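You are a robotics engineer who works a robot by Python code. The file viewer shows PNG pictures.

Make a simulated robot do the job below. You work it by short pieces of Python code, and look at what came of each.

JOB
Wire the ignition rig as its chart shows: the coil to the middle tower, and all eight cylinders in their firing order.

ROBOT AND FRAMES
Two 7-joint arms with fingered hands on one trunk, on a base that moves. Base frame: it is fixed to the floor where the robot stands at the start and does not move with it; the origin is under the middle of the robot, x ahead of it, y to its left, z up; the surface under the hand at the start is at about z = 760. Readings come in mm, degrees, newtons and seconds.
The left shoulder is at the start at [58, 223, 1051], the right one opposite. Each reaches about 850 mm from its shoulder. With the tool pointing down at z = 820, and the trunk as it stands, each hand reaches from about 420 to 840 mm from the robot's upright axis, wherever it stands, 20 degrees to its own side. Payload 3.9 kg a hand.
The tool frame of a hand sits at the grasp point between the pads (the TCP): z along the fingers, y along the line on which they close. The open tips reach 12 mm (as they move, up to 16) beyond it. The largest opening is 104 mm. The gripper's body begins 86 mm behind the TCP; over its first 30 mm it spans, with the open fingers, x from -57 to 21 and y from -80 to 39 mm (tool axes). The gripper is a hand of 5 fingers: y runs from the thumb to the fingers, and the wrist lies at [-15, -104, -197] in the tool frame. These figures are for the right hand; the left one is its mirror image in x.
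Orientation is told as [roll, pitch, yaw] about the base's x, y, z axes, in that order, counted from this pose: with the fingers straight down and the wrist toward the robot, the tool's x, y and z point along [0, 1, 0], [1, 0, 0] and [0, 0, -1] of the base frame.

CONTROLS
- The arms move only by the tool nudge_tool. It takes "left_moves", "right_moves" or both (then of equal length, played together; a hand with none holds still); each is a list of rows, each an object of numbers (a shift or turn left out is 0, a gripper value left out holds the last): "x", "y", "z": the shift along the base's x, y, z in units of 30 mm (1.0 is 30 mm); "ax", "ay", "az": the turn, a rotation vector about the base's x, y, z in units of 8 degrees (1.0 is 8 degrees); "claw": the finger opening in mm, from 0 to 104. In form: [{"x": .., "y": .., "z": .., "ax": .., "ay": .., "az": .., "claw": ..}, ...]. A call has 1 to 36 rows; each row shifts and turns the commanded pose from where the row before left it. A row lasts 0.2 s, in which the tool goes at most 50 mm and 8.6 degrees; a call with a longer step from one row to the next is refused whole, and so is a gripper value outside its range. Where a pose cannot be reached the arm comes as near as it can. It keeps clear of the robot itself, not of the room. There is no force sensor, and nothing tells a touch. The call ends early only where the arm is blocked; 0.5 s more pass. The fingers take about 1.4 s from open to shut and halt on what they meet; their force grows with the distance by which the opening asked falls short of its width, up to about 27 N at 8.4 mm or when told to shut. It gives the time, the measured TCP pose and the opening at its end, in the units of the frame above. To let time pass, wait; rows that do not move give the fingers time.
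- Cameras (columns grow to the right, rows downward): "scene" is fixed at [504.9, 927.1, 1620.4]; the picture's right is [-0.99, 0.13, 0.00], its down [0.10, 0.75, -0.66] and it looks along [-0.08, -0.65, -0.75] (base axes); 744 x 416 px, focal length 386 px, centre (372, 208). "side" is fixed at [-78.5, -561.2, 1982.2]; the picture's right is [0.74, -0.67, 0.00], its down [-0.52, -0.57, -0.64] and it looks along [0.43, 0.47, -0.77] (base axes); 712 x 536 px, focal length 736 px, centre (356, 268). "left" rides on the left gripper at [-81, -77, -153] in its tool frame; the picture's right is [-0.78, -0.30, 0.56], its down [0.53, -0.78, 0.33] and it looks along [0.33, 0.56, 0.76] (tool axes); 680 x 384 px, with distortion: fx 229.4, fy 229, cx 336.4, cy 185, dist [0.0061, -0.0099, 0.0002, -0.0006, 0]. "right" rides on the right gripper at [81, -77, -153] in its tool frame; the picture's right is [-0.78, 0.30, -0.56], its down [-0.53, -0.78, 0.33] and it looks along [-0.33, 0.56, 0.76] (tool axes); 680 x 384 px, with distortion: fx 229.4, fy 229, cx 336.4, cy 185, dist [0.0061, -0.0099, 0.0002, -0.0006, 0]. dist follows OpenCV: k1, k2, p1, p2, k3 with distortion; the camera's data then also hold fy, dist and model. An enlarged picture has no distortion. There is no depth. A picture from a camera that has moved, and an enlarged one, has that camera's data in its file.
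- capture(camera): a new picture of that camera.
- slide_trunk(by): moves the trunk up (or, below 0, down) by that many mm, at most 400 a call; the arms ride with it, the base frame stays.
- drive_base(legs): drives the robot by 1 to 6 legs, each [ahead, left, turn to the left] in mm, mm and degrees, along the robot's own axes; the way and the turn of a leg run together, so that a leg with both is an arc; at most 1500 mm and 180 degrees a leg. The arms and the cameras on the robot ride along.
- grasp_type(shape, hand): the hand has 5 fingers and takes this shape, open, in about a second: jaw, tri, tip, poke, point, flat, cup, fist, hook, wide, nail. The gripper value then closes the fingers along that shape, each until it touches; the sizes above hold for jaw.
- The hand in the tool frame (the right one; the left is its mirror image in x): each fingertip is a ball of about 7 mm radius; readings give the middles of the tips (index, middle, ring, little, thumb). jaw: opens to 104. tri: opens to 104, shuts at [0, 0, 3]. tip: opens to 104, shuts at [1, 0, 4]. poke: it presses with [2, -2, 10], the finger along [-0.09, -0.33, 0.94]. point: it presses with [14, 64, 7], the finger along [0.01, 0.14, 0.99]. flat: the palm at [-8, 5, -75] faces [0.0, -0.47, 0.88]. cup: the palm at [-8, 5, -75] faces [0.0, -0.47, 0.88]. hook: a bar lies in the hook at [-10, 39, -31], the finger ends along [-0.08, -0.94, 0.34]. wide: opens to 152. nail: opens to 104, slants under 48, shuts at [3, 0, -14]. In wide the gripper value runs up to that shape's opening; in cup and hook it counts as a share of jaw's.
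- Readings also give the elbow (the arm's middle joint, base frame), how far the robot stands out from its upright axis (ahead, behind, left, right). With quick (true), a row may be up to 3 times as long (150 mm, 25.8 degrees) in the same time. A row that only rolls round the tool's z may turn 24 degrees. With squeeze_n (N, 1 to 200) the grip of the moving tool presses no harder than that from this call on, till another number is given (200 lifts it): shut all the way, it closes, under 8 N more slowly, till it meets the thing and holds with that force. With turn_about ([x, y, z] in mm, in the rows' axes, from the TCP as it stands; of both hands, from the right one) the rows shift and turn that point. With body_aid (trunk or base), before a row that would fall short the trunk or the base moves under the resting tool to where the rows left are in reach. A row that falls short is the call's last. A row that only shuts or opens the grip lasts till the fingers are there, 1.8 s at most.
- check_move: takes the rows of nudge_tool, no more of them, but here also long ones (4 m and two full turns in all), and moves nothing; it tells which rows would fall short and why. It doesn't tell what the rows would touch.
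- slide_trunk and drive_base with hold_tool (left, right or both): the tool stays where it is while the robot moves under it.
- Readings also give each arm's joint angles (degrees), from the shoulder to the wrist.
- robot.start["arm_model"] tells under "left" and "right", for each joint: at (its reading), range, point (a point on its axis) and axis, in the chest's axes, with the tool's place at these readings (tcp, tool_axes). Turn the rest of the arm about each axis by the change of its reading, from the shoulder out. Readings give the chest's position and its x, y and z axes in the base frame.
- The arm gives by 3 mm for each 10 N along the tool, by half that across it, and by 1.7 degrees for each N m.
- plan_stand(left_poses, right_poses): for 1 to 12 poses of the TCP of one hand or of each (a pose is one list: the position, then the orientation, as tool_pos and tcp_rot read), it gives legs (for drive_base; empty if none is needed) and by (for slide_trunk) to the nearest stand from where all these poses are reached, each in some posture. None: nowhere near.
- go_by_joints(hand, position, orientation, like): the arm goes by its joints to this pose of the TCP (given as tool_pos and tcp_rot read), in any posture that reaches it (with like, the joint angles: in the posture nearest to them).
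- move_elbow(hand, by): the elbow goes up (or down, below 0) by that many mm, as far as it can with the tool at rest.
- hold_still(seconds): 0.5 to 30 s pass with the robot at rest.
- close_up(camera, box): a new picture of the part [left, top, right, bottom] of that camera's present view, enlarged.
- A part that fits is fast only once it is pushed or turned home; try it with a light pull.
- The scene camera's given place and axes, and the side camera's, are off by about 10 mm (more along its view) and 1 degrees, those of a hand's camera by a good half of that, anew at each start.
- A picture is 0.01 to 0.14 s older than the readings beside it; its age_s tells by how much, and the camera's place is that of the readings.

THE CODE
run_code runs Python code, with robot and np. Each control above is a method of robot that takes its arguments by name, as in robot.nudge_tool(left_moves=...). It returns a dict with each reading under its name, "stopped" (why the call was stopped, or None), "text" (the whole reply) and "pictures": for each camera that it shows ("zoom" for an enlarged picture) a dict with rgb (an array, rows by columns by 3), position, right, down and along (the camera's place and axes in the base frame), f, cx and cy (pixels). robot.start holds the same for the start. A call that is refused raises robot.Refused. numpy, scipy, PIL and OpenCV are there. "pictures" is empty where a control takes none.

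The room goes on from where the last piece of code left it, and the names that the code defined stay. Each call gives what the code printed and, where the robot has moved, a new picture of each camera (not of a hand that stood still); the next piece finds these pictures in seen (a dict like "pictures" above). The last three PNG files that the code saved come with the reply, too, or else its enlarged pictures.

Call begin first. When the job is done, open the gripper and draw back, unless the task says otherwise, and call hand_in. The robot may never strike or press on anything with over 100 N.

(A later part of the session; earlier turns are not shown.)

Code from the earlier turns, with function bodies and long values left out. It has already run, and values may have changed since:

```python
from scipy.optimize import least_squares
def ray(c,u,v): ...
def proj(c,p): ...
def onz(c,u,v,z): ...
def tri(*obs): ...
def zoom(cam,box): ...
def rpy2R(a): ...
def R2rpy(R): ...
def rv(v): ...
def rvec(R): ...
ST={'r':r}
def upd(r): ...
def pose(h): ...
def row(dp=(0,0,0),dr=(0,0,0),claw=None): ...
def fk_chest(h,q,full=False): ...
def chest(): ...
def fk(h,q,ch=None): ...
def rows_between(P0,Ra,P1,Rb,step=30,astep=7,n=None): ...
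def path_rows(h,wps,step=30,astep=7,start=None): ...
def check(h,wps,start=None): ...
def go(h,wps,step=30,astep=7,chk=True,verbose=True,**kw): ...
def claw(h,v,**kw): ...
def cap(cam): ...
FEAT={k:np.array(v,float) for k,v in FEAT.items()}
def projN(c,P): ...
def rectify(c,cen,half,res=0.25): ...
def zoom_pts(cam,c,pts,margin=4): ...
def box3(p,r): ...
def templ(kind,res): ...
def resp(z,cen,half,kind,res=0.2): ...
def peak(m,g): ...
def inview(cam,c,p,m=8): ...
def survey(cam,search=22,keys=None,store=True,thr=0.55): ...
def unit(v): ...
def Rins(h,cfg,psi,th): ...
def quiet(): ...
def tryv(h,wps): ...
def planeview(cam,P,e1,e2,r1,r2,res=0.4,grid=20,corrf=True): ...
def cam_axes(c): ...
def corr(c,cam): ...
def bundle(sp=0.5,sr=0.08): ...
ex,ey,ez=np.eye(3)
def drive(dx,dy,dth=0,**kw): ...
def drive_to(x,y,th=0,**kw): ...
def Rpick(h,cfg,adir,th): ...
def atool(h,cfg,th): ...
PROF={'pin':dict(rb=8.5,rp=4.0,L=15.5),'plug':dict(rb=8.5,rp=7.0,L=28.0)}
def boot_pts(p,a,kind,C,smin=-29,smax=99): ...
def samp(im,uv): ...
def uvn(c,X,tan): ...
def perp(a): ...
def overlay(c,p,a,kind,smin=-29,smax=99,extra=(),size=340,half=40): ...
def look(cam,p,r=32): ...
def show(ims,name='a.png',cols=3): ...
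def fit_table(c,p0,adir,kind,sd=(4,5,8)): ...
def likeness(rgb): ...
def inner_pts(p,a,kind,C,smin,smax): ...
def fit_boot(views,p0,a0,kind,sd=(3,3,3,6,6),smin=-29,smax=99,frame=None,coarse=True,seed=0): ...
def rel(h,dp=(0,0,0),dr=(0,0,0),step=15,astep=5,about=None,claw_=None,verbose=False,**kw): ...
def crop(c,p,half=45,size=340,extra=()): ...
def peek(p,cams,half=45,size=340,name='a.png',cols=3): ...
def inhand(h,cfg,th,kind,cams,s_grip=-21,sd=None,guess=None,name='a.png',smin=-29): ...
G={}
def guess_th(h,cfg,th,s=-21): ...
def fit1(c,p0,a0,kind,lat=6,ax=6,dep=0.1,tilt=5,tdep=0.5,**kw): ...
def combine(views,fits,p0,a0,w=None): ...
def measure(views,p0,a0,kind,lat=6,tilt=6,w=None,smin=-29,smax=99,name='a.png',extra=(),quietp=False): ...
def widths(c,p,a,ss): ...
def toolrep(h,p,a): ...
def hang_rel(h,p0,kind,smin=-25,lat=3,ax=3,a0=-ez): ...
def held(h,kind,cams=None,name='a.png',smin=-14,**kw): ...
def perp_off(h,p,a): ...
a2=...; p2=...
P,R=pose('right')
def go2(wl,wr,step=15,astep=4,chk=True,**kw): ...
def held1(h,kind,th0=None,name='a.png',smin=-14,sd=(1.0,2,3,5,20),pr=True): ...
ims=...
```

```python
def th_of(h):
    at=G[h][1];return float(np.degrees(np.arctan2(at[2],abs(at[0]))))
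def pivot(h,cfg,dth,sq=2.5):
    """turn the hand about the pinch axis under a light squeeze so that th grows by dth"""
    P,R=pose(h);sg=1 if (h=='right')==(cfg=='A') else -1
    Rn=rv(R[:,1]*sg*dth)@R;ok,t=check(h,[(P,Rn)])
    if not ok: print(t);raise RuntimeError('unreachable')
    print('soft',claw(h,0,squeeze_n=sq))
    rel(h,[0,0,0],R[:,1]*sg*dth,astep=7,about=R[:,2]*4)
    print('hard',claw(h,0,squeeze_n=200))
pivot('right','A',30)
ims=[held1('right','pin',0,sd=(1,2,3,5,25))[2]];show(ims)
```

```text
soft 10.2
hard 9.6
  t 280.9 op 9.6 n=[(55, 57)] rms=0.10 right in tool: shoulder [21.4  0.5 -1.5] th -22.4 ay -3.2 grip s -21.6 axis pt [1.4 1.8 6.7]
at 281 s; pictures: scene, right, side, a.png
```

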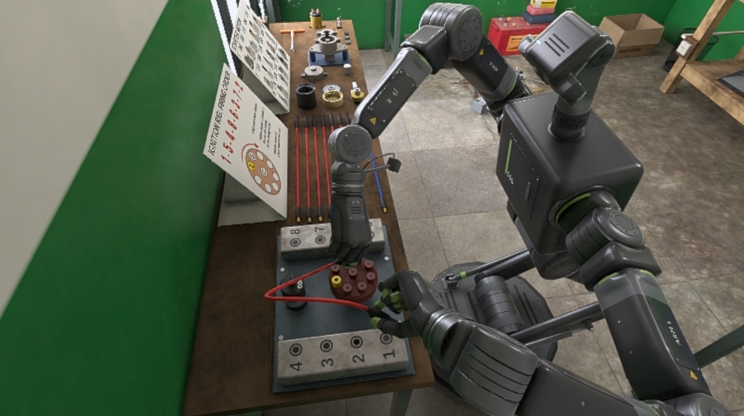

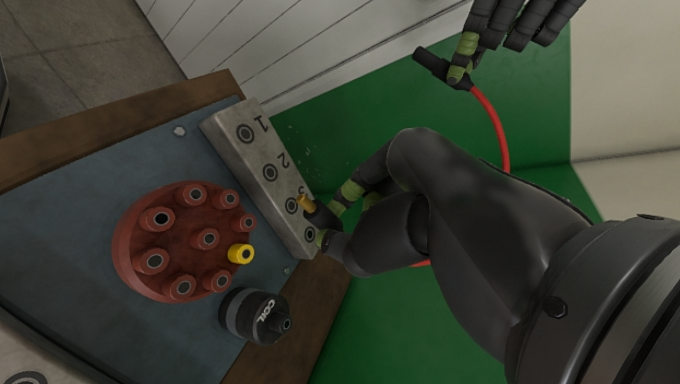

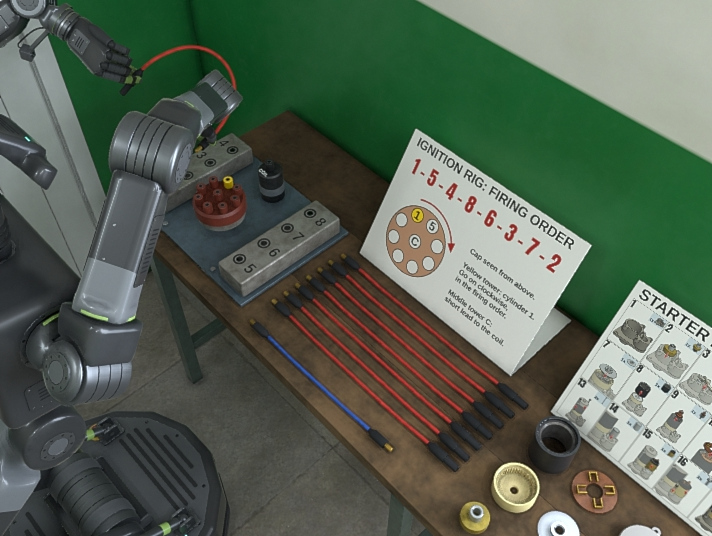

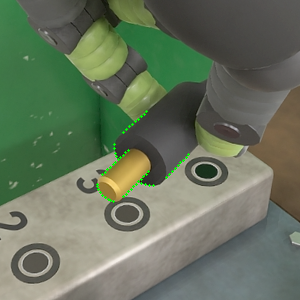

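```python
Rr=Rins('right','A',15,35)
go2([([420,600,1170],None),([370,540,1275],None)],[([500,495,975],Rins('right','A',15,45)),([520,487,965],Rr)],step=12)
ims=[held1('right','pin',sd=(1,2,3,5,25))[2]]
print(claw('right',14),claw('right',20),claw('right',27))
upd(robot.hold_still(seconds=10))
peek([520,487,950],['right','scene','left'],60,300)
```

```text
left [369.9, 540.2, 1274.4] [48.8, -0.2, -109.2] op 13.8 q [139.1, 57.3, -69.6, 93.8, 133.2, -80.4, -67.4] elb [152.1, 834.9, 1184.2]
right [520.2, 486.8, 962.6] [-55.1, -0.1, 104.9] op 8.0 q [138.0, 4.9, -130.5, 99.2, 4.7, -11.3, 64.1] elb [284.5, 111.1, 1248.1]
  t 286.1 op 8.0 n=[(56, 57)] rms=0.10 right in tool: shoulder [22.   0.4 -2.7] th -19.8 ay -3.0 grip s -22.8 axis pt [0.6 1.6 5. ]
13.6 21.8 26.7
at 300 s; pictures: scene, right, left, side, a.png
```

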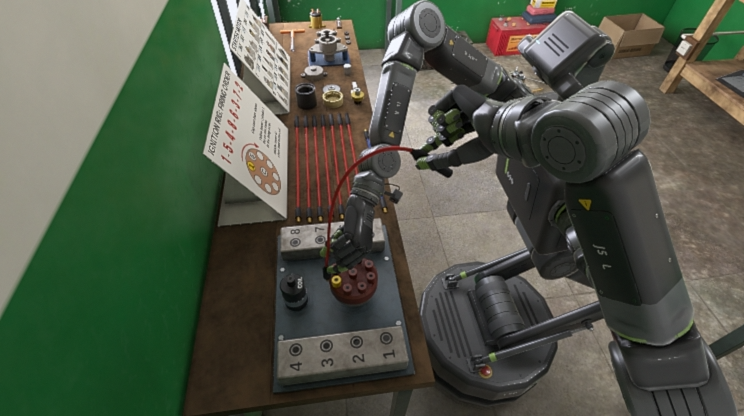

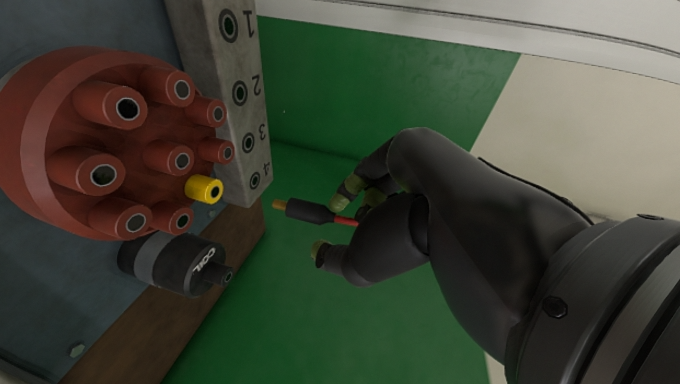

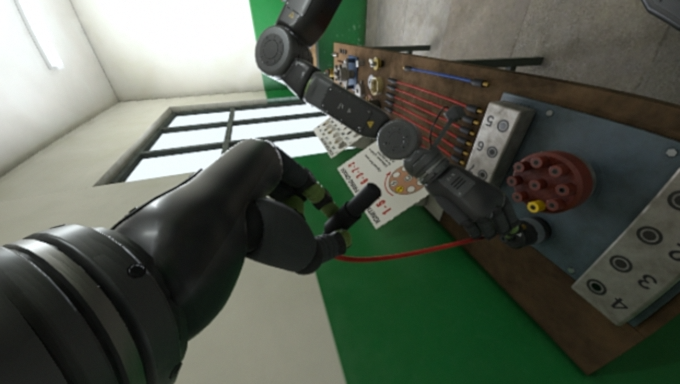

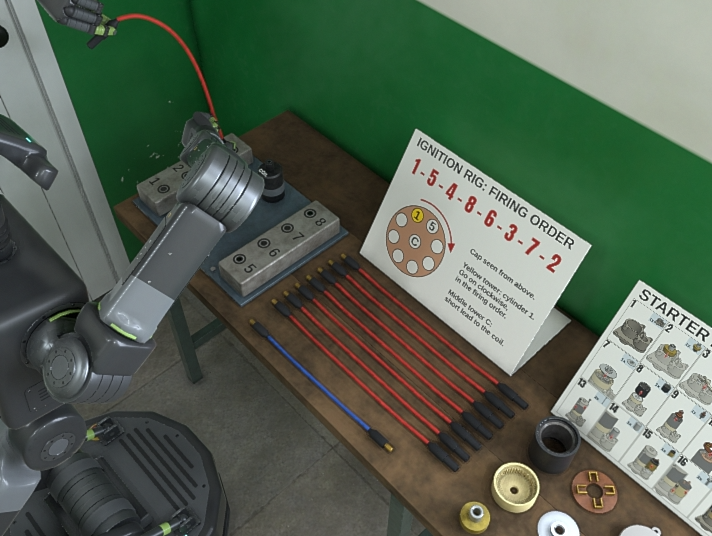

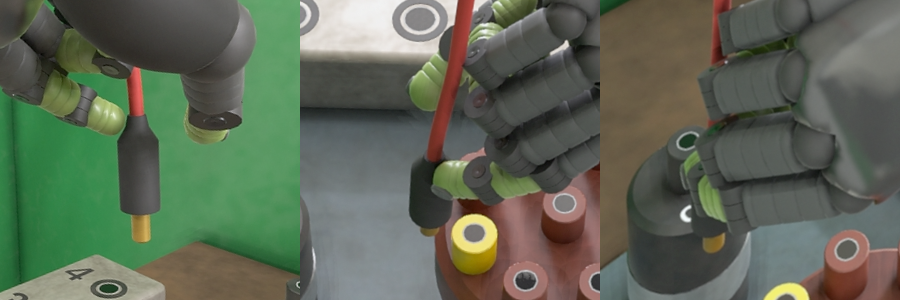

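```python
def air_align(h,kind,p,a=-ez,s_t=-21,n_t=0.3,y_t=0.7,it=6,lat=8,wait=1.5,tol=0.8):
    ims=[];good=0
    for i in range(it):
        c=look(h,p,40);p,a,info=fit1(c,p,a,kind,lat=lat,ax=lat,dep=lat,smin=-20,tdep=0.5);lat=3
        p,a,info=fit1(c,p,a,kind,lat=1,ax=1,dep=4,smin=-20,tdep=0.5)
        n,y,s,nw=perp_off(h,p,a);P,R=pose(h);d=(n-n_t)*nw+(y-y_t)*R[:,1]+(s_t-s)*a
        print('  air',np.round([n,y,s],1),'move',d,info.split(' x')[0]);ims.append(overlay(c,p,a,kind,half=40,size=200,smin=-20))
        if abs(n-n_t)<tol and abs(y-y_t)<2 and abs(s-s_t)<2:
            good+=1
            if good==2: break
            upd(robot.hold_still(seconds=0.5));continue
        good=0;rel(h,d,step=6);upd(robot.hold_still(seconds=wait))
    show(ims,cols=6);G[h]=(pose(h)[1].T@(p-pose(h)[0]),pose(h)[1].T@a)
    return good==2,p,a
ok,p,a=air_align('right','pin',np.array([523,490,922.]),it=8)
print(ok)
```

```text
air [  3.8   9.7 -40.1] move [  2.3  10.  -18.8] n=[(66, 66)] rms=0.09
  air [ -2.4   3.3 -21.1] move [-3.3  1.9 -0.2] n=[(66, 66)] rms=0.11
  air [ -2.3   3.8 -22.9] move [-3.2  2.5 -2. ] n=[(66, 66)] rms=0.10
  air [ -3.8  -0.3 -19.8] move [-3.8 -1.9  1. ] n=[(66, 66)] rms=0.11
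  air [  1.6   3.1 -21.7] move [ 0.7  2.7 -0.6] n=[(66, 66)] rms=0.11
  air [ -0.    0.3 -22.3] move [-0.2 -0.4 -1.3] n=[(66, 66)] rms=0.11
  air [  1.2  -0.  -22.4] move [ 1.1 -0.4 -1.3] n=[(66, 66)] rms=0.11
  air [ -1.9  -2.6 -19.6] move [-1.3 -3.8  1.3] n=[(66, 66)] rms=0.11
False
at 322 s; pictures: scene, right, side, a.png
```

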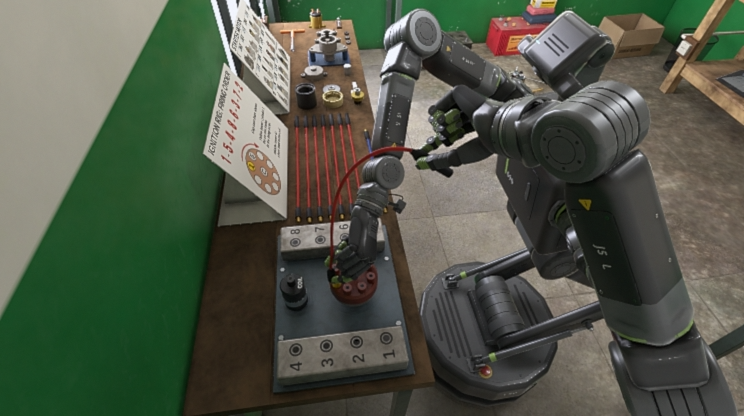

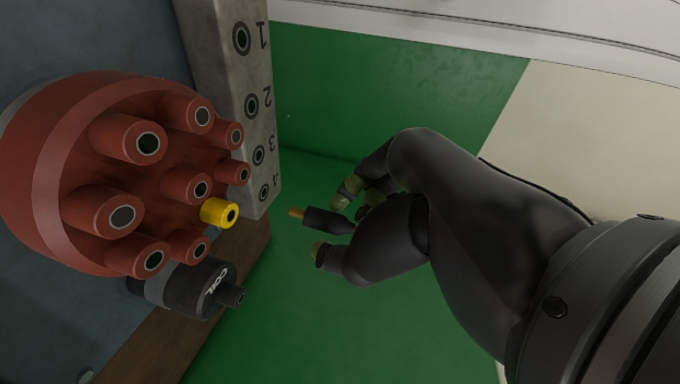

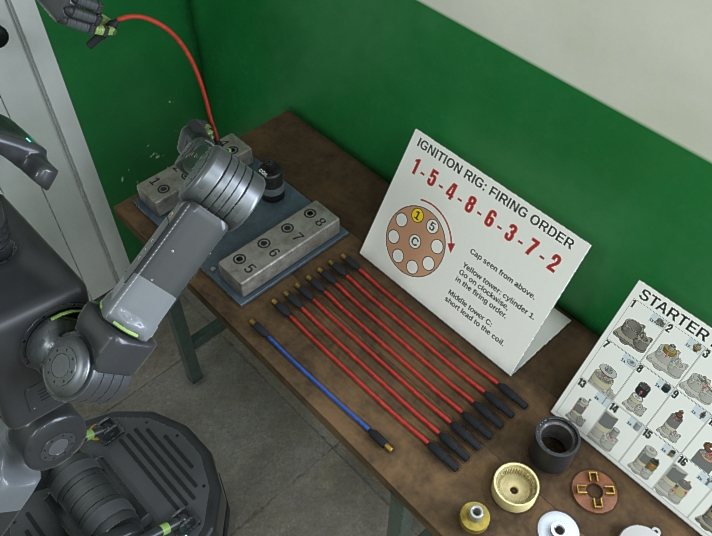

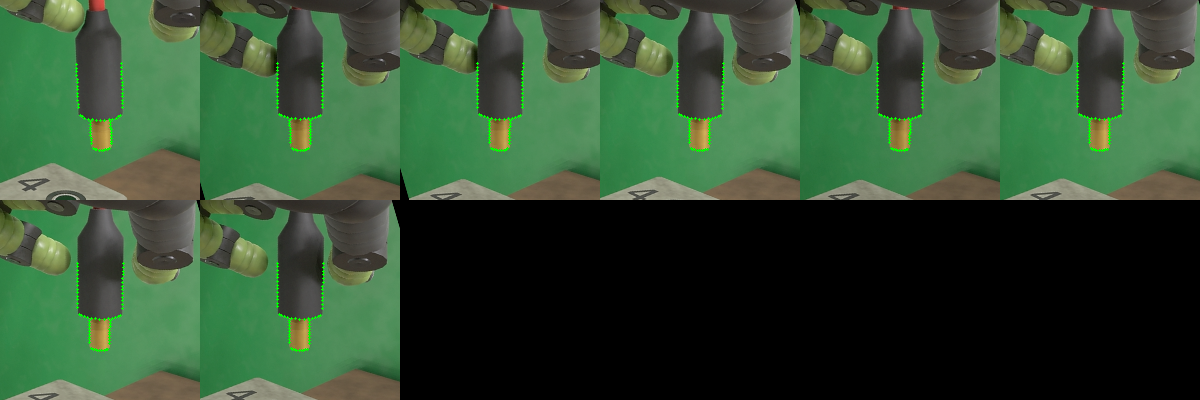

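```python
upd(robot.hold_still(seconds=15))
ok,p,a=air_align('right','pin',p,it=5,lat=4);print(ok)
if ok:
    for op in [20,16.5,0]: print(op,claw('right',op),np.array(ST['r']['right_fingertips'])[[0,4]].tolist())
    ims=[held1('right','pin',sd=(1,2,3,5,8))[2]];upd(robot.hold_still(seconds=3));ims+=[held1('right','pin',sd=(1,2,3,5,8))[2],held1('left','plug')[2]];show(ims)
```

```text
air [  1.6   3.5 -23.1] move [ 0.7  3.1 -2. ] n=[(66, 66)] rms=0.11
  air [  0.5   2.6 -19.2] move [-0.3  1.8  1.8] n=[(66, 66)] rms=0.09
  air [  1.9   2.4 -19.3] move [1.1 1.9 1.8] n=[(66, 66)] rms=0.11
  air [ -1.2  -1.4 -20.9] move [-0.9 -2.4 -0. ] n=[(66, 66)] rms=0.09
  air [ -0.8   1.  -22.5] move [-1.1  0.1 -1.5] n=[(66, 66)] rms=0.08
False
at 346 s; pictures: scene, side, a.png
```

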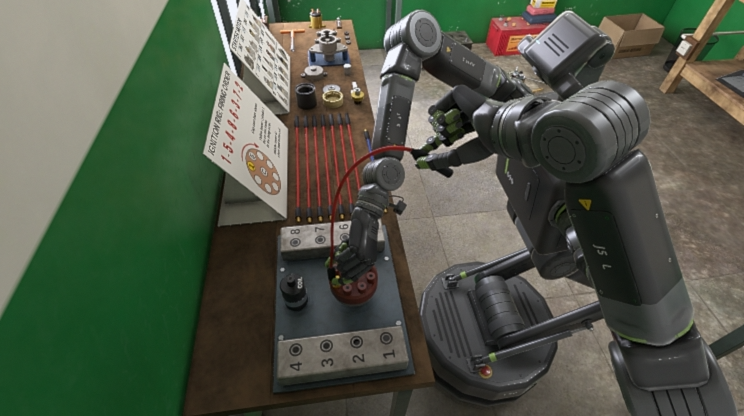

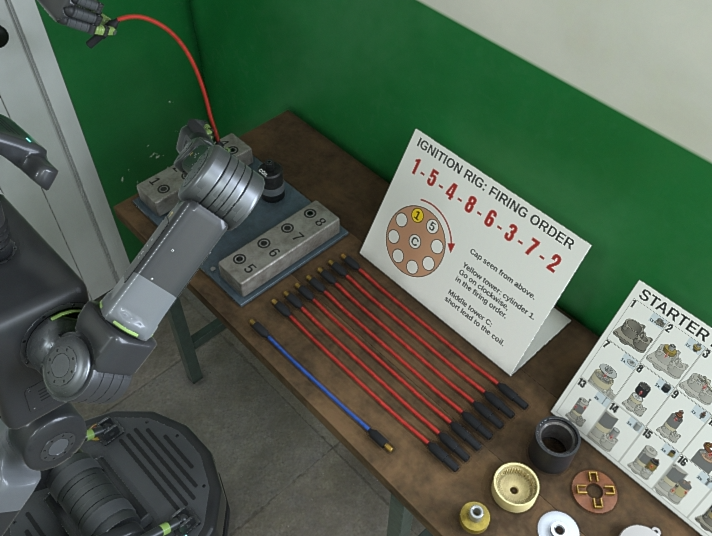

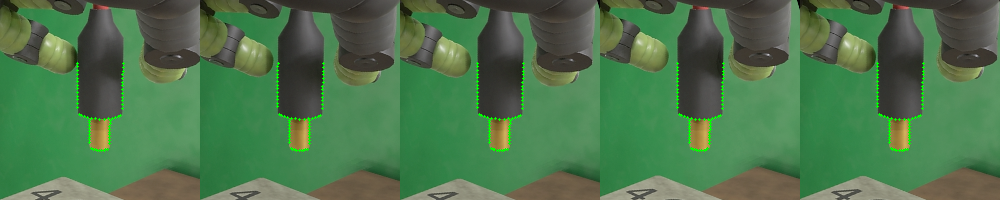

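```python
TOW=['t1','t5','t4','t8','t6','t3','t7','t2','tC'];FILLED=set()
def detect(z,keys,search=5,thr=0.5):
    out={};H_,W_=z['rgb'].shape[:2]
    keys=[k for k in keys if (FEAT[k]-z['position'])@z['along']>30 and (lambda u:8<u[0]<W_-8 and 8<u[1]<H_-8)(projN(z,FEAT[k]))]
    for k in keys:
        kind='w' if k[0]=='w' else 't';m,g=resp(z,FEAT[k],search,kind);d,s=peak(m,g)
        if s>thr: out[k]=(FEAT[k]+d,s)
    return out
def localize(cam,groups=None,search=7,pr=True,sp=1.5,sr=0.06):
    """returns a function that corrects this camera's pictures to the rig's frame, and the true-minus-read shift"""
    c=corr(cap(cam),cam);obs=[]
    groups=groups or [TOW,['coil'],['w1','w2'],['w3','w4'],['w5','w6'],['w7','w8']]
    for gp in groups:
        gp=[k for k in gp if k not in FILLED and inview(cam,c,FEAT[k]) and unit(c['position']-FEAT[k])[2]>0.12]
        if not gp: continue
        mm=search+(14 if gp[0][0]=='w' else 6)
        z=corr(zoom_pts(cam,c,[FEAT[k]+[a,b,0] for k in gp for a in(-mm,mm) for b in(-mm,mm)],0),cam)
        for k,(p,s) in detect(z,gp,search).items(): obs.append((k,unit(p-c['position']),s))
    piv=pose(cam)[0] if cam in('left','right') else FEAT['tC']
    def f(x):
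        E=rv(x[3:]);o=piv+x[:3]+E@(c['position']-piv)
        return np.concatenate([np.cross(FEAT[k]-o,E@d)/0.1 for k,d,s in obs]+[x[:3]/sp,x[3:]/sr])
    s=least_squares(f,np.zeros(6),loss='soft_l1');x=s.x;E=rv(x[3:])
    res=[round(float(v),2) for v in np.linalg.norm(f(x)[:-6].reshape(-1,3),axis=1)*0.1]
    if pr: print('  loc',cam,np.round(x[:3],2).tolist(),np.round(x[3:],2).tolist(),dict(zip([o[0] for o in obs],res)))
    def fix(z):
        z=dict(z);z['position']=piv+x[:3]+E@(z['position']-piv)
        for k in('right','down','along'): z[k]=E@z[k]
        return z
    return fix,x,len(obs)
fx,x,n=localize('right');Pt=pose('right')[0]+x[:3]
for d in [(0,0,0),(1,0,0),(-1,0,0),(0,1,0),(0,-1,0),(0,0,1),(0,0,-1),(0.4,0,0),(-0.4,0,0)]:
    Pr=pose('right')[0];rel('right',d);fx,x,n=localize('right',[TOW,['w1','w2']],pr=False);P2=pose('right')[0]+x[:3]
    with np.printoptions(precision=2): print(d,'true step',P2-Pt,'read step',pose('right')[0]-Pr,'true-read',x[:3],n)
    Pt=P2
quiet()
```

```text
loc right [1.28, -0.51, 0.68] [0.06, -0.03, -0.04] {'t5': 0.02, 't4': 0.01, 't8': 0.0, 't6': 0.01, 't3': 0.02, 't7': 0.01, 't2': 0.02, 'tC': 0.02, 'coil': 0.03, 'w1': 0.03, 'w2': 0.03, 'w3': 0.01, 'w4': 0.01}
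(0, 0, 0) true step [ 0.04  0.01 -0.01] read step [0.  0.  0.1] true-read [ 1.32 -0.5   0.57] 10
(1, 0, 0) true step [ 0.02 -0.12 -0.  ] read step [ 0.  -0.1  0. ] true-read [ 1.34 -0.52  0.57] 10
(-1, 0, 0) true step [-0.    0.01 -0.  ] read step [0. 0. 0.] true-read [ 1.33 -0.51  0.56] 10
(0, 1, 0) true step [ 0.09  4.23 -0.46] read step [-0.2  2.4 -0.3] true-read [1.62 1.32 0.41] 10
(0, -1, 0) true step [ 0.03 -2.97  0.62] read step [ 1.3 -2.3  0.7] true-read [0.35 0.65 0.33] 10
(0, 0, 1) true step [ 0.41  0.03 -0.75] read step [ 0.2  0.3 -1.3] true-read [0.56 0.37 0.88] 10
(0, 0, -1) true step [-0.09 -0.06  0.09] read step [-0.1  0.   0. ] true-read [0.57 0.32 0.97] 10
(0.4, 0, 0) true step [0.31 0.54 1.44] read step [1.  0.9 1.6] true-read [-0.12 -0.04  0.81] 11
(-0.4, 0, 0) true step [ 0.04 -0.02 -0.12] read step [0. 0. 0.] true-read [-0.08 -0.06  0.69] 10
at 351 s; pictures: scene, side
```

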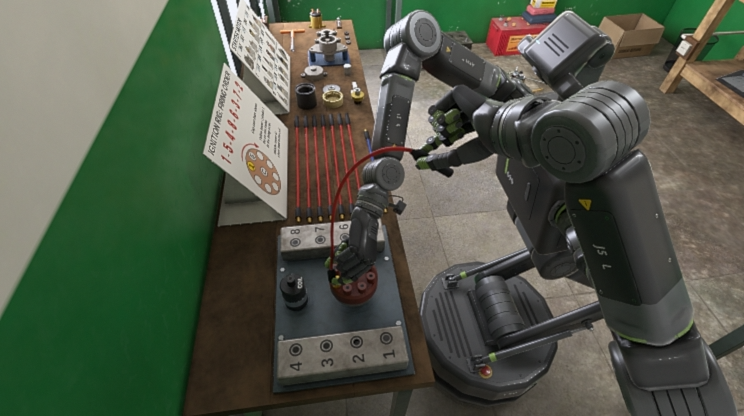

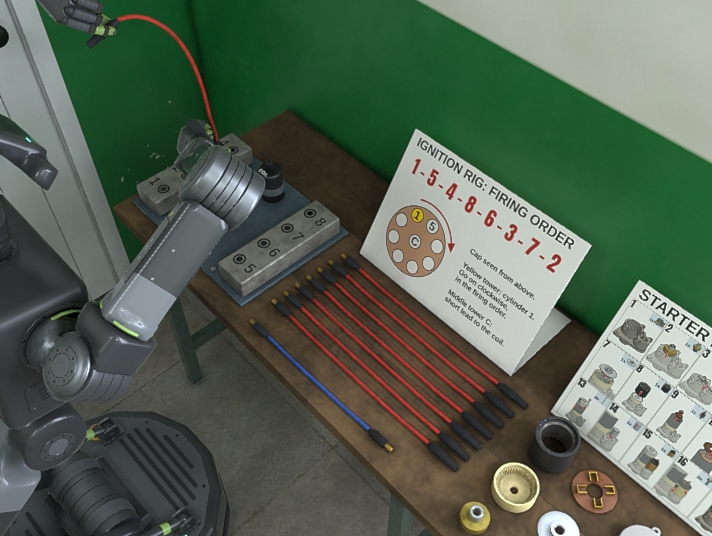

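```python
def truepos(h,groups=None):
    fx,x,n=localize(h,groups or [TOW,['w1','w2']],pr=False);return pose(h)[0]+x[:3]
rel('right',-25*unit([Rr[0,2],Rr[1,2],0]))
P0=truepos('right');cum=np.zeros(3)
def st(d,wait=0):
    global cum
    d=np.array(d,float);rel('right',d);cum=cum+d;e=truepos('right')-P0-cum;q=ST['r']['right_joint angles'];s=f"{d} cum {cum} err {e.round(2).tolist()}"
    if wait: upd(robot.hold_still(seconds=wait));s+=f" after wait {(truepos('right')-P0-cum).round(2).tolist()}"
    print(s,q,ST['r']['chest position'],ST['r']['time'])
for d in [(0,1,0)]*5+[(0,-1,0)]*5: st(d)
for d in [(0,0,5),(0,0,-5),(0,0,5),(0,0,-5),(5,0,0),(-5,0,0)]: st(d,1.0)
quiet()
```

```text
[0. 1. 0.] cum [0. 1. 0.] err [-1.33, 0.07, -1.15] [136.9, 3.6, -129.5, 104.7, 6.1, -18.6, 62.9] [-19.4, 345.1, 1060.0] 352.8
[0. 1. 0.] cum [0. 2. 0.] err [-1.46, -0.86, -1.33] [136.9, 3.6, -129.5, 104.7, 6.1, -18.6, 62.9] [-19.4, 345.1, 1060.0] 353.4
[0. 1. 0.] cum [0. 3. 0.] err [-2.16, 2.48, -0.16] [136.9, 3.3, -129.4, 104.5, 6.2, -18.5, 62.9] [-19.5, 345.1, 1060.0] 354.3
[0. 1. 0.] cum [0. 4. 0.] err [-1.34, 0.39, -0.64] [137.0, 3.1, -129.4, 104.3, 6.4, -18.5, 62.9] [-19.5, 345.1, 1060.0] 355.1
[0. 1. 0.] cum [0. 5. 0.] err [0.11, 0.12, -0.18] [136.9, 2.9, -129.4, 104.2, 6.5, -18.5, 62.9] [-19.4, 345.1, 1060.0] 355.7
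[ 0. -1.  0.] cum [0. 4. 0.] err [-2.97, -0.11, 0.22] [136.9, 3.1, -129.4, 104.4, 6.4, -18.6, 62.9] [-19.4, 345.1, 1060.0] 356.4
[ 0. -1.  0.] cum [0. 3. 0.] err [-2.69, 0.85, 0.4] [137.0, 3.2, -129.4, 104.5, 6.4, -18.6, 62.8] [-19.4, 345.1, 1060.0] 356.8
[ 0. -1.  0.] cum [0. 2. 0.] err [-0.87, -0.27, 0.07] [136.9, 3.6, -129.4, 104.7, 6.2, -18.5, 62.7] [-19.4, 345.0, 1060.0] 357.4
[ 0. -1.  0.] cum [0. 1. 0.] err [-1.08, 0.87, -0.09] [136.9, 3.6, -129.4, 104.7, 6.2, -18.5, 62.7] [-19.4, 345.1, 1060.0] 357.6
[ 0. -1.  0.] cum [0. 0. 0.] err [-1.21, 0.67, -1.05] [136.9, 3.7, -129.4, 104.9, 6.2, -18.6, 62.7] [-19.4, 345.1, 1060.0] 358.0
[0. 0. 5.] cum [0. 0. 5.] err [-2.34, -2.25, 0.18] after wait [-2.27, -2.13, 0.23] [137.7, 3.9, -129.4, 105.0, 6.7, -18.0, 62.7] [-19.4, 345.0, 1060.0] 359.7
[ 0.  0. -5.] cum [0. 0. 0.] err [-2.23, 0.71, 0.39] after wait [-2.02, -0.44, 0.24] [137.0, 3.9, -129.4, 104.8, 6.3, -18.4, 62.5] [-19.4, 345.0, 1060.0] 361.9
[0. 0. 5.] cum [0. 0. 5.] err [-2.37, 0.08, 1.22] after wait [-2.05, 0.11, 1.35] [137.6, 3.9, -129.4, 104.8, 6.8, -18.0, 62.5] [-19.4, 345.0, 1060.0] 363.5
[ 0.  0. -5.] cum [0. 0. 0.] err [-1.6, 0.68, 0.65] after wait [-1.36, -0.47, 0.7] [136.9, 3.8, -129.3, 104.9, 6.5, -18.5, 62.3] [-19.4, 345.0, 1060.0] 365.7
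[5. 0. 0.] cum [5. 0. 0.] err [-0.86, 0.24, -0.52] after wait [-0.82, 0.07, 0.08] [136.4, 4.1, -129.4, 104.1, 6.2, -17.8, 62.0] [-19.4, 345.0, 1060.0] 367.9
[-5.  0.  0.] cum [0. 0. 0.] err [-1.4, -0.71, 0.24] after wait [-1.45, -0.62, -0.2] [136.9, 4.0, -129.3, 105.0, 6.6, -18.6, 62.1] [-19.4, 345.0, 1060.0] 369.6
at 370 s; pictures: scene, right, side
```

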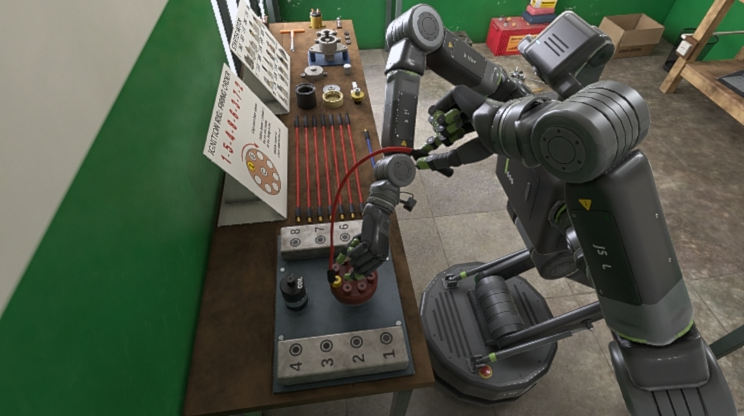

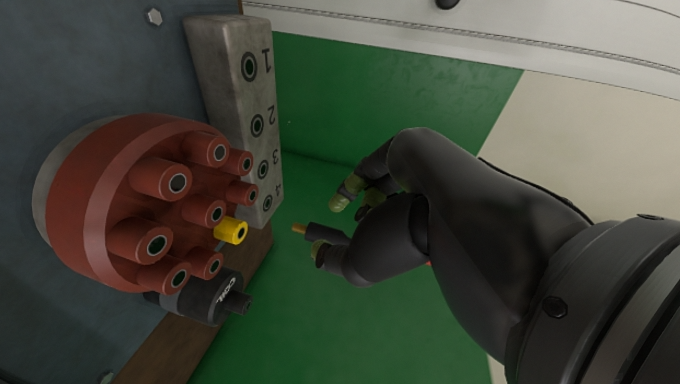

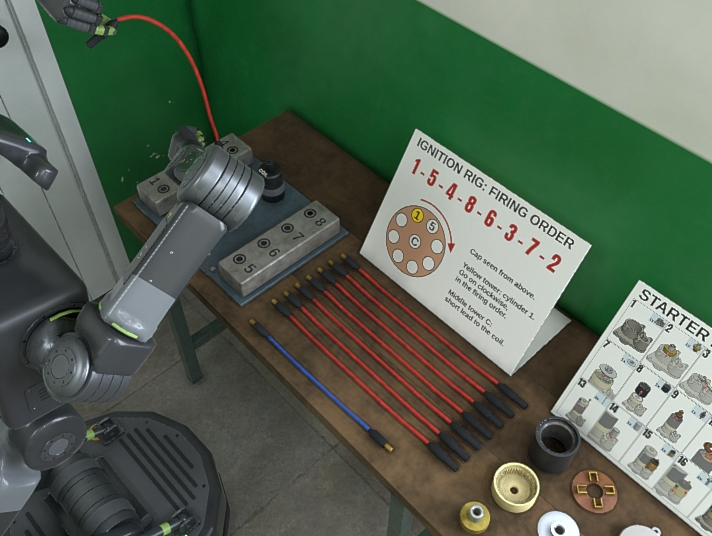

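```python
def air_align(h,kind,p,a=-ez,s_t=-21,n_rng=(-0.2,1.5),y_t=0.7,it=8,lat=8,wait=1.5):
    ims=[];good=0;n_t=np.mean(n_rng)
    for i in range(it):
        c=look(h,p,40);p,a,info=fit1(c,p,a,kind,lat=lat,ax=lat,dep=lat,smin=-20,tdep=0.5);lat=3
        p,a,info=fit1(c,p,a,kind,lat=1,ax=1,dep=4,smin=-20,tdep=0.5)
        n,y,s,nw=perp_off(h,p,a);P,R=pose(h);d=(n-n_t)*nw+(y-y_t)*R[:,1]+(s_t-s)*a
        print('  air',np.round([n,y,s],1),info.split(' x')[0]);ims.append(overlay(c,p,a,kind,half=40,size=170,smin=-20))
        if n_rng[0]<n<n_rng[1] and abs(y-y_t)<2.5 and abs(s-s_t)<3:
            good+=1
            if good==2: break
            upd(robot.hold_still(seconds=0.5));continue
        good=0;rel(h,d*(1 if np.linalg.norm(d)>5 else 0.7),step=6);upd(robot.hold_still(seconds=wait))
    show(ims,cols=6);G[h]=(pose(h)[1].T@(p-pose(h)[0]),pose(h)[1].T@a)
    return good==2,p,a
rel('right',24*unit([Rr[0,2],Rr[1,2],0]),step=6);upd(robot.hold_still(seconds=3))
ok,p,a=air_align('right','pin',p,it=10,lat=4);print(ok)
if ok:
    for op in [20,16.5,0]: print(op,claw('right',op),np.array(ST['r']['right_fingertips'])[[0,4]].tolist())
    ims=[held1('right','pin',sd=(1,2,3,5,8))[2]];upd(robot.hold_still(seconds=3));ims+=[held1('right','pin',sd=(1,2,3,5,8))[2],held1('left','plug')[2]];show(ims)
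```

```text
air [  2.5   1.8 -22.8] n=[(66, 66)] rms=0.10
  air [  1.3   2.3 -20.6] n=[(66, 66)] rms=0.09
  air [  0.8   2.2 -20.4] n=[(66, 66)] rms=0.10
True
20 18.0 [[0.4, 14.4, 3.6], [-0.2, -14.2, 1.5]]
16.5 18.0 [[0.4, 14.4, 3.6], [1.5, -12.9, 1.6]]
0 13.6 [[1.5, 11.2, 3.5], [-0.6, -11.6, 2.2]]
  t 379.4 op 13.6 n=[(56, 58)] rms=0.11 right in tool: shoulder [13.8  0.5 18.6] th 39.2 ay -3.1 grip s -20.2 axis pt [-1.8  1.6  5.9]
  t 382.4 op 13.7 n=[(56, 58)] rms=0.10 right in tool: shoulder [14.7  2.3 19.1] th 38.6 ay 1.0 grip s -21.3 axis pt [-1.9  1.9  5.8]
  t 382.4 op 13.5 n=[(67, 71)] rms=0.16 left in tool: shoulder [-20.7   2.7   1. ] th -7.1 ay 9.6 grip s -21.0 axis pt [-0.1 -0.8  3.5]
at 382 s; pictures: scene, right, side, a.png
```

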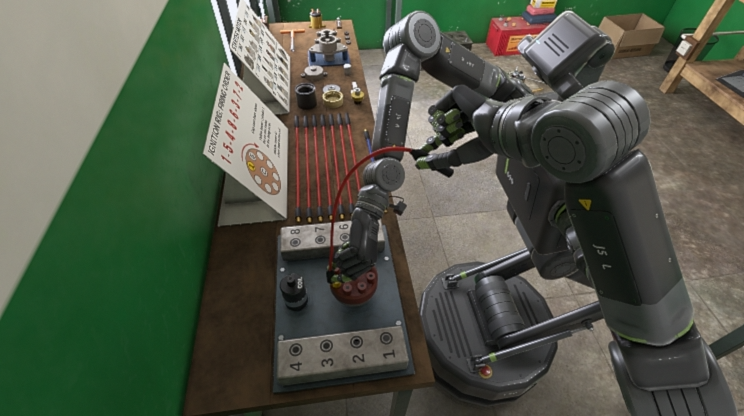

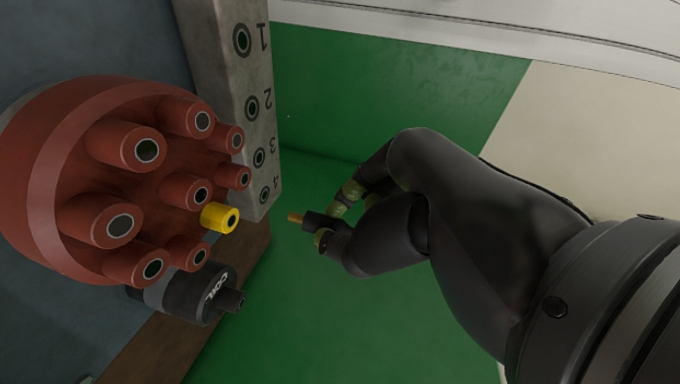

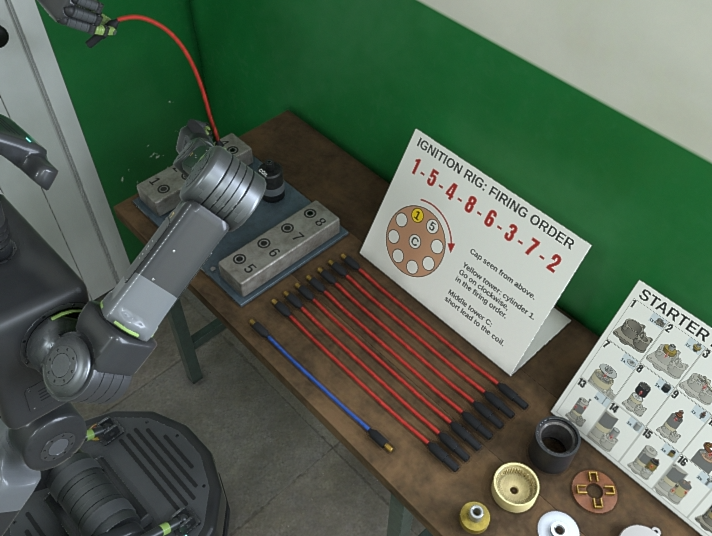

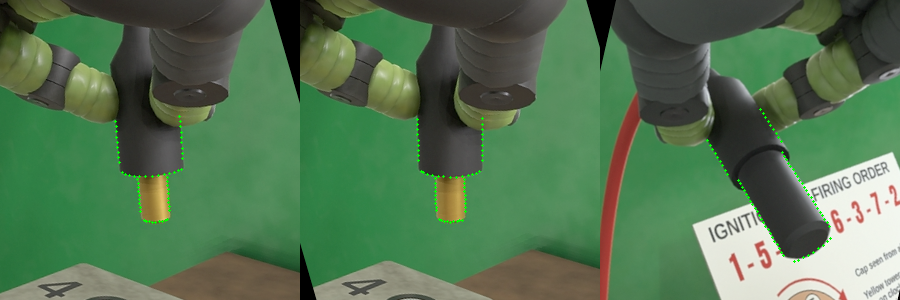

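```python
def rel2(dl,dr_,rl=(0,0,0),rr=(0,0,0),step=15,astep=5,**kw):
    v=[np.asarray(q,float) for q in(dl,dr_,rl,rr)]
    n=max(1,int(np.ceil(max(np.linalg.norm(v[0])/step,np.linalg.norm(v[1])/step,np.linalg.norm(v[2])/astep,np.linalg.norm(v[3])/astep))))
    r=upd(robot.nudge_tool(left_moves=[row(v[0]/n,v[2]/n)]*n,right_moves=[row(v[1]/n,v[3]/n)]*n,**kw))
    if r.get('stopped'): raise RuntimeError('stopped '+r['text'][:300])
    return r
def circ(c,r,n=24): t=np.linspace(0,2*np.pi,n,endpoint=False);return np.asarray(c)+r*np.stack([np.cos(t),np.sin(t),0*t],1)
def state(h,kind,tgt,cams,smin=None,smax=99,lat=3,name='a.png',groups=None,guess=None):
    fx={c:(localize(c,groups,pr=False) if c in('left','right') else (lambda z:z,np.zeros(6),99)) for c in set(cams+[h])}
    P,R=pose(h);x=fx[h][1];P=P+x[:3];R=rv(x[3:])@R;pt,at=G[h];p0,a0=guess or (P+R@pt,R@at)
    vs=[fx[c][0](look(c,p0,36)) for c in cams];smin=smin or [-14 if c==h else -8 for c in cams]
    ex_=[circ(FEAT[tgt],4.3 if tgt[0]!='w' else 7.5)]
    if len(vs)==1:
        p,a,info=fit1(vs[0],p0,a0,kind,lat=lat,ax=lat,dep=1.5,tilt=4,tdep=2,smin=smin[0],smax=smax);print('  ',info)
        if name: show([overlay(vs[0],p,a,kind,half=40,size=300,smin=smin[0],smax=smax,extra=ex_)],name)
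    else: p,a,fits=measure(vs,p0,a0,kind,lat=lat,tilt=4,smin=smin,smax=smax,name=name,extra=ex_,w=[3 if c==h else 1 for c in cams])
    tip=p+(PROF[kind]['L']-0.3)*a;pt=R.T@(p-P);at=R.T@a;G[h]=(pt,at);s=(np.array([0,0,3.5])-pt)@at
    print(f"  tip-hole {np.round(tip-FEAT[tgt],2).tolist()} shoulder-hole {np.round(p-FEAT[tgt],1).tolist()} tilt {np.round(np.degrees(a[:2]),1).tolist()} | th {th_of(h):.1f} ay {np.degrees(at[1]):.1f} s {s:.1f} axpt {pt+s*at} op {ST['r'][h+'_opening']} holes {[fx[c][2] for c in cams]}")
    return p,a,tip,P
p,a,tip,P=state('right','pin','t2',['right','scene'])
d=FEAT['t2']+[0,0,12]-tip;print(d)
rel2(d,d,step=10);upd(robot.hold_still(seconds=1))
p,a,tip,P=state('right','pin','t2',['right','scene'])
```

```text
boot [520.6 505.4 917.2] axis% [  8.1   5.4 -99.5] miss [0.0, 0.1] ang [-0.0, -0.0] ['n=[(57, 58)] rms=0.11', 'n=[(25, 34)] rms=0.15']
  tip-hole [34.6, 6.44, 32.37] shoulder-hole [33.4, 5.6, 47.3] tilt [4.7, 3.1] | th 40.4 ay 1.7 s -21.1 axpt [-1.2  1.4  4.8] op 13.7 holes [13, 99]
[-34.6  -6.4 -20.4]
boot [485.9 498.5 896.9] axis% [  5.5   0.2 -99.9] miss [0.0, 0.1] ang [0.0, 0.0] ['n=[(56, 58)] rms=0.11', 'n=[(26, 32)] rms=0.06']
  tip-hole [-0.52, -1.23, 12.0] shoulder-hole [-1.3, -1.3, 27.0] tilt [3.1, 0.1] | th 38.2 ay -0.7 s -21.4 axpt [-1.6 -0.8  5.5] op 13.2 holes [12, 99]
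at 385 s; pictures: scene, right, left, side, a.png
```

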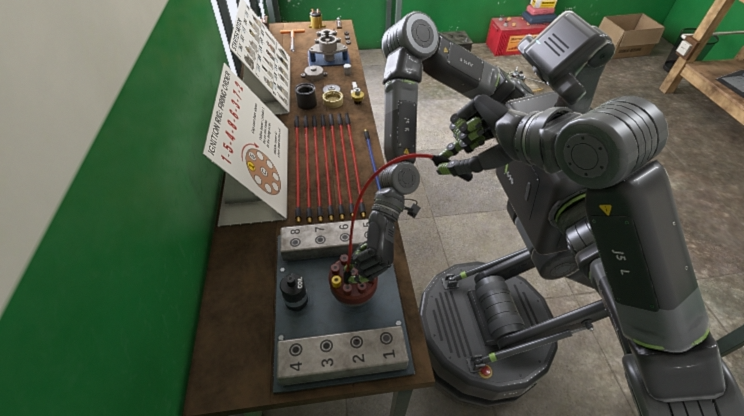

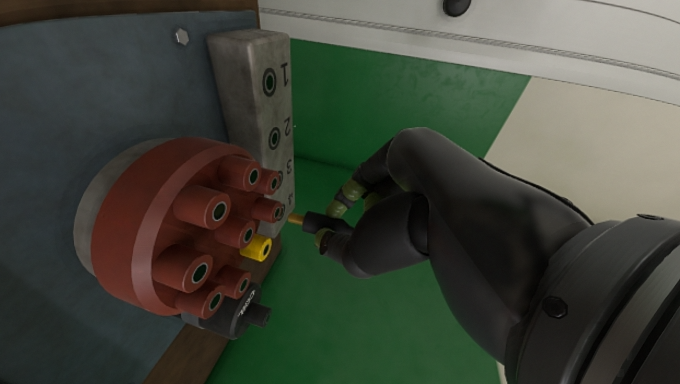

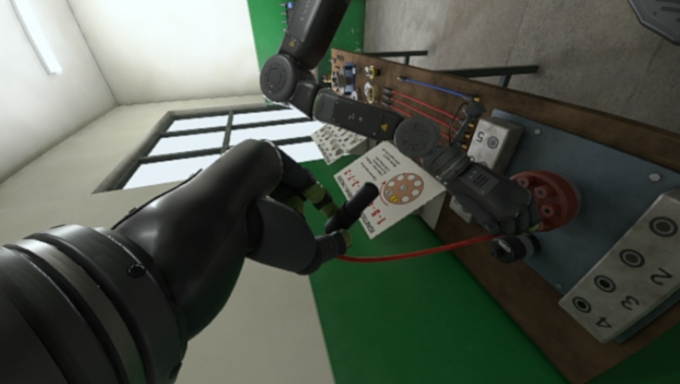

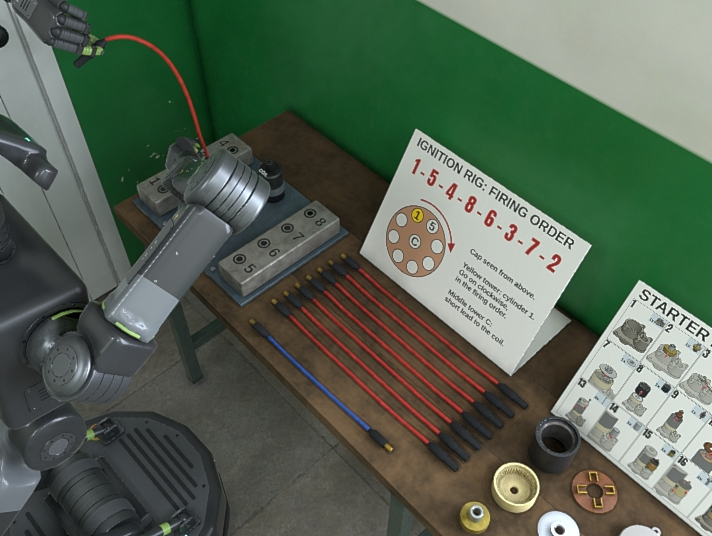

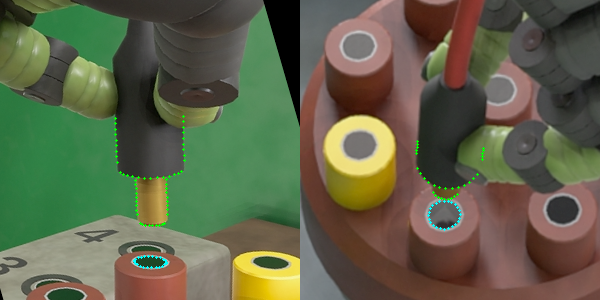

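```python
def correct(h,tgt,a,tip,P,z,gain=1.0,tgain=1.0,other=None,step=6,wait=1.0):
    dr=np.degrees(np.cross(a,-ez))*tgain;e=FEAT[tgt]+[0,0,z]-tip;e[:2]*=gain
    dP=e+(rv(dr)@(P-tip)-(P-tip))
    if other is None: rel(h,dP,dr,step=step)
    elif h=='right': rel2(other,dP,rr=dr,step=step)
    else: rel2(dP,other,rl=dr,step=step)
    if wait: upd(robot.hold_still(seconds=wait))
correct('right','t2',a,tip,P,3,other=[0,0,-25])
p,a,tip,P=state('right','pin','t2',['right','scene'])
```

```text
boot [487.6 499.8 887.7] axis% [  -1.6   -1.4 -100. ] miss [0.0, 0.1] ang [0.0, 0.0] ['n=[(56, 58)] rms=0.09', 'n=[(22, 32)] rms=0.06']
  tip-hole [0.19, -0.21, 2.8] shoulder-hole [0.4, -0.0, 17.8] tilt [-0.9, -0.8] | th 36.7 ay -1.5 s -21.3 axpt [-2.3  1.7  6.6] op 13.2 holes [11, 99]
at 387 s; pictures: scene, right, left, side, a.png
```

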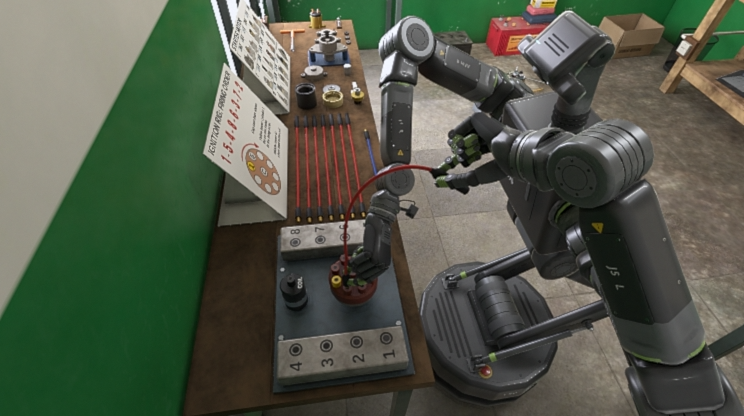

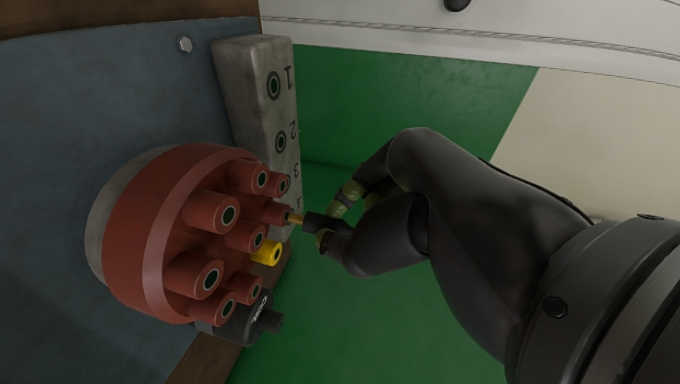

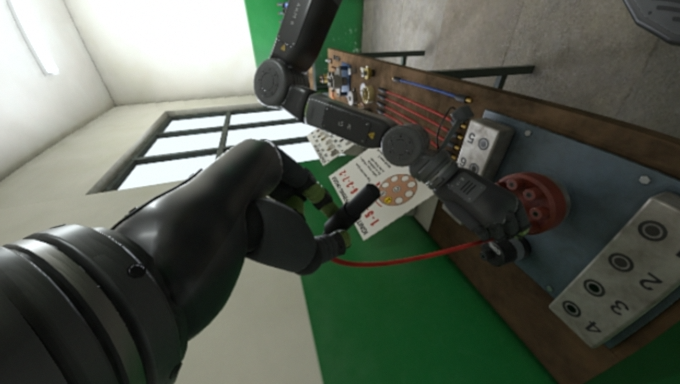

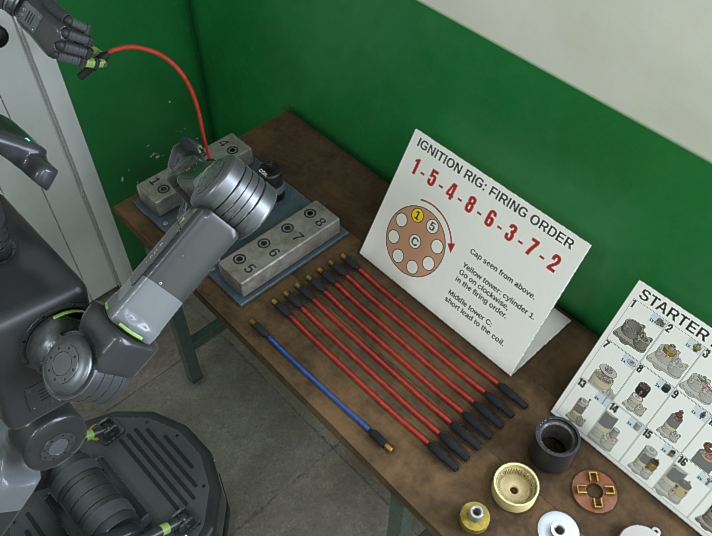

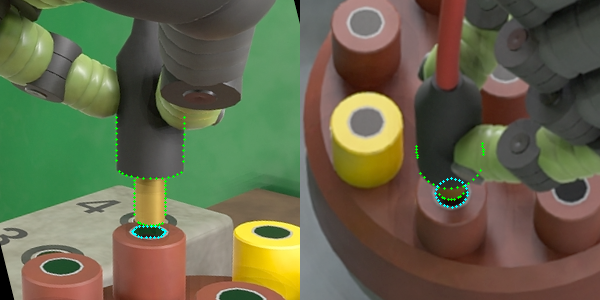

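```python
rel('right',[0,0,-7],step=2)
p,a,tip,P=state('right','pin','t2',['right','scene'],smax=9);print(P,pose('right')[0])
```

```text
boot [487.  499.4 881.5] axis% [  -0.5    0.4 -100. ] miss [0.0, 0.0] ang [-0.0, -0.0] ['n=[(39, 41)] rms=0.10', 'n=[(14, 23)] rms=0.07']
  tip-hole [-0.24, -0.28, -3.42] shoulder-hole [-0.2, -0.3, 11.6] tilt [-0.3, 0.2] | th 37.7 ay -0.7 s -19.7 axpt [-1.9  2.1  6. ] op 14.7 holes [10, 99]
[482.  495.7 903.3] [480.9 496.  904.8]
at 389 s; pictures: scene, right, side, a.png
```

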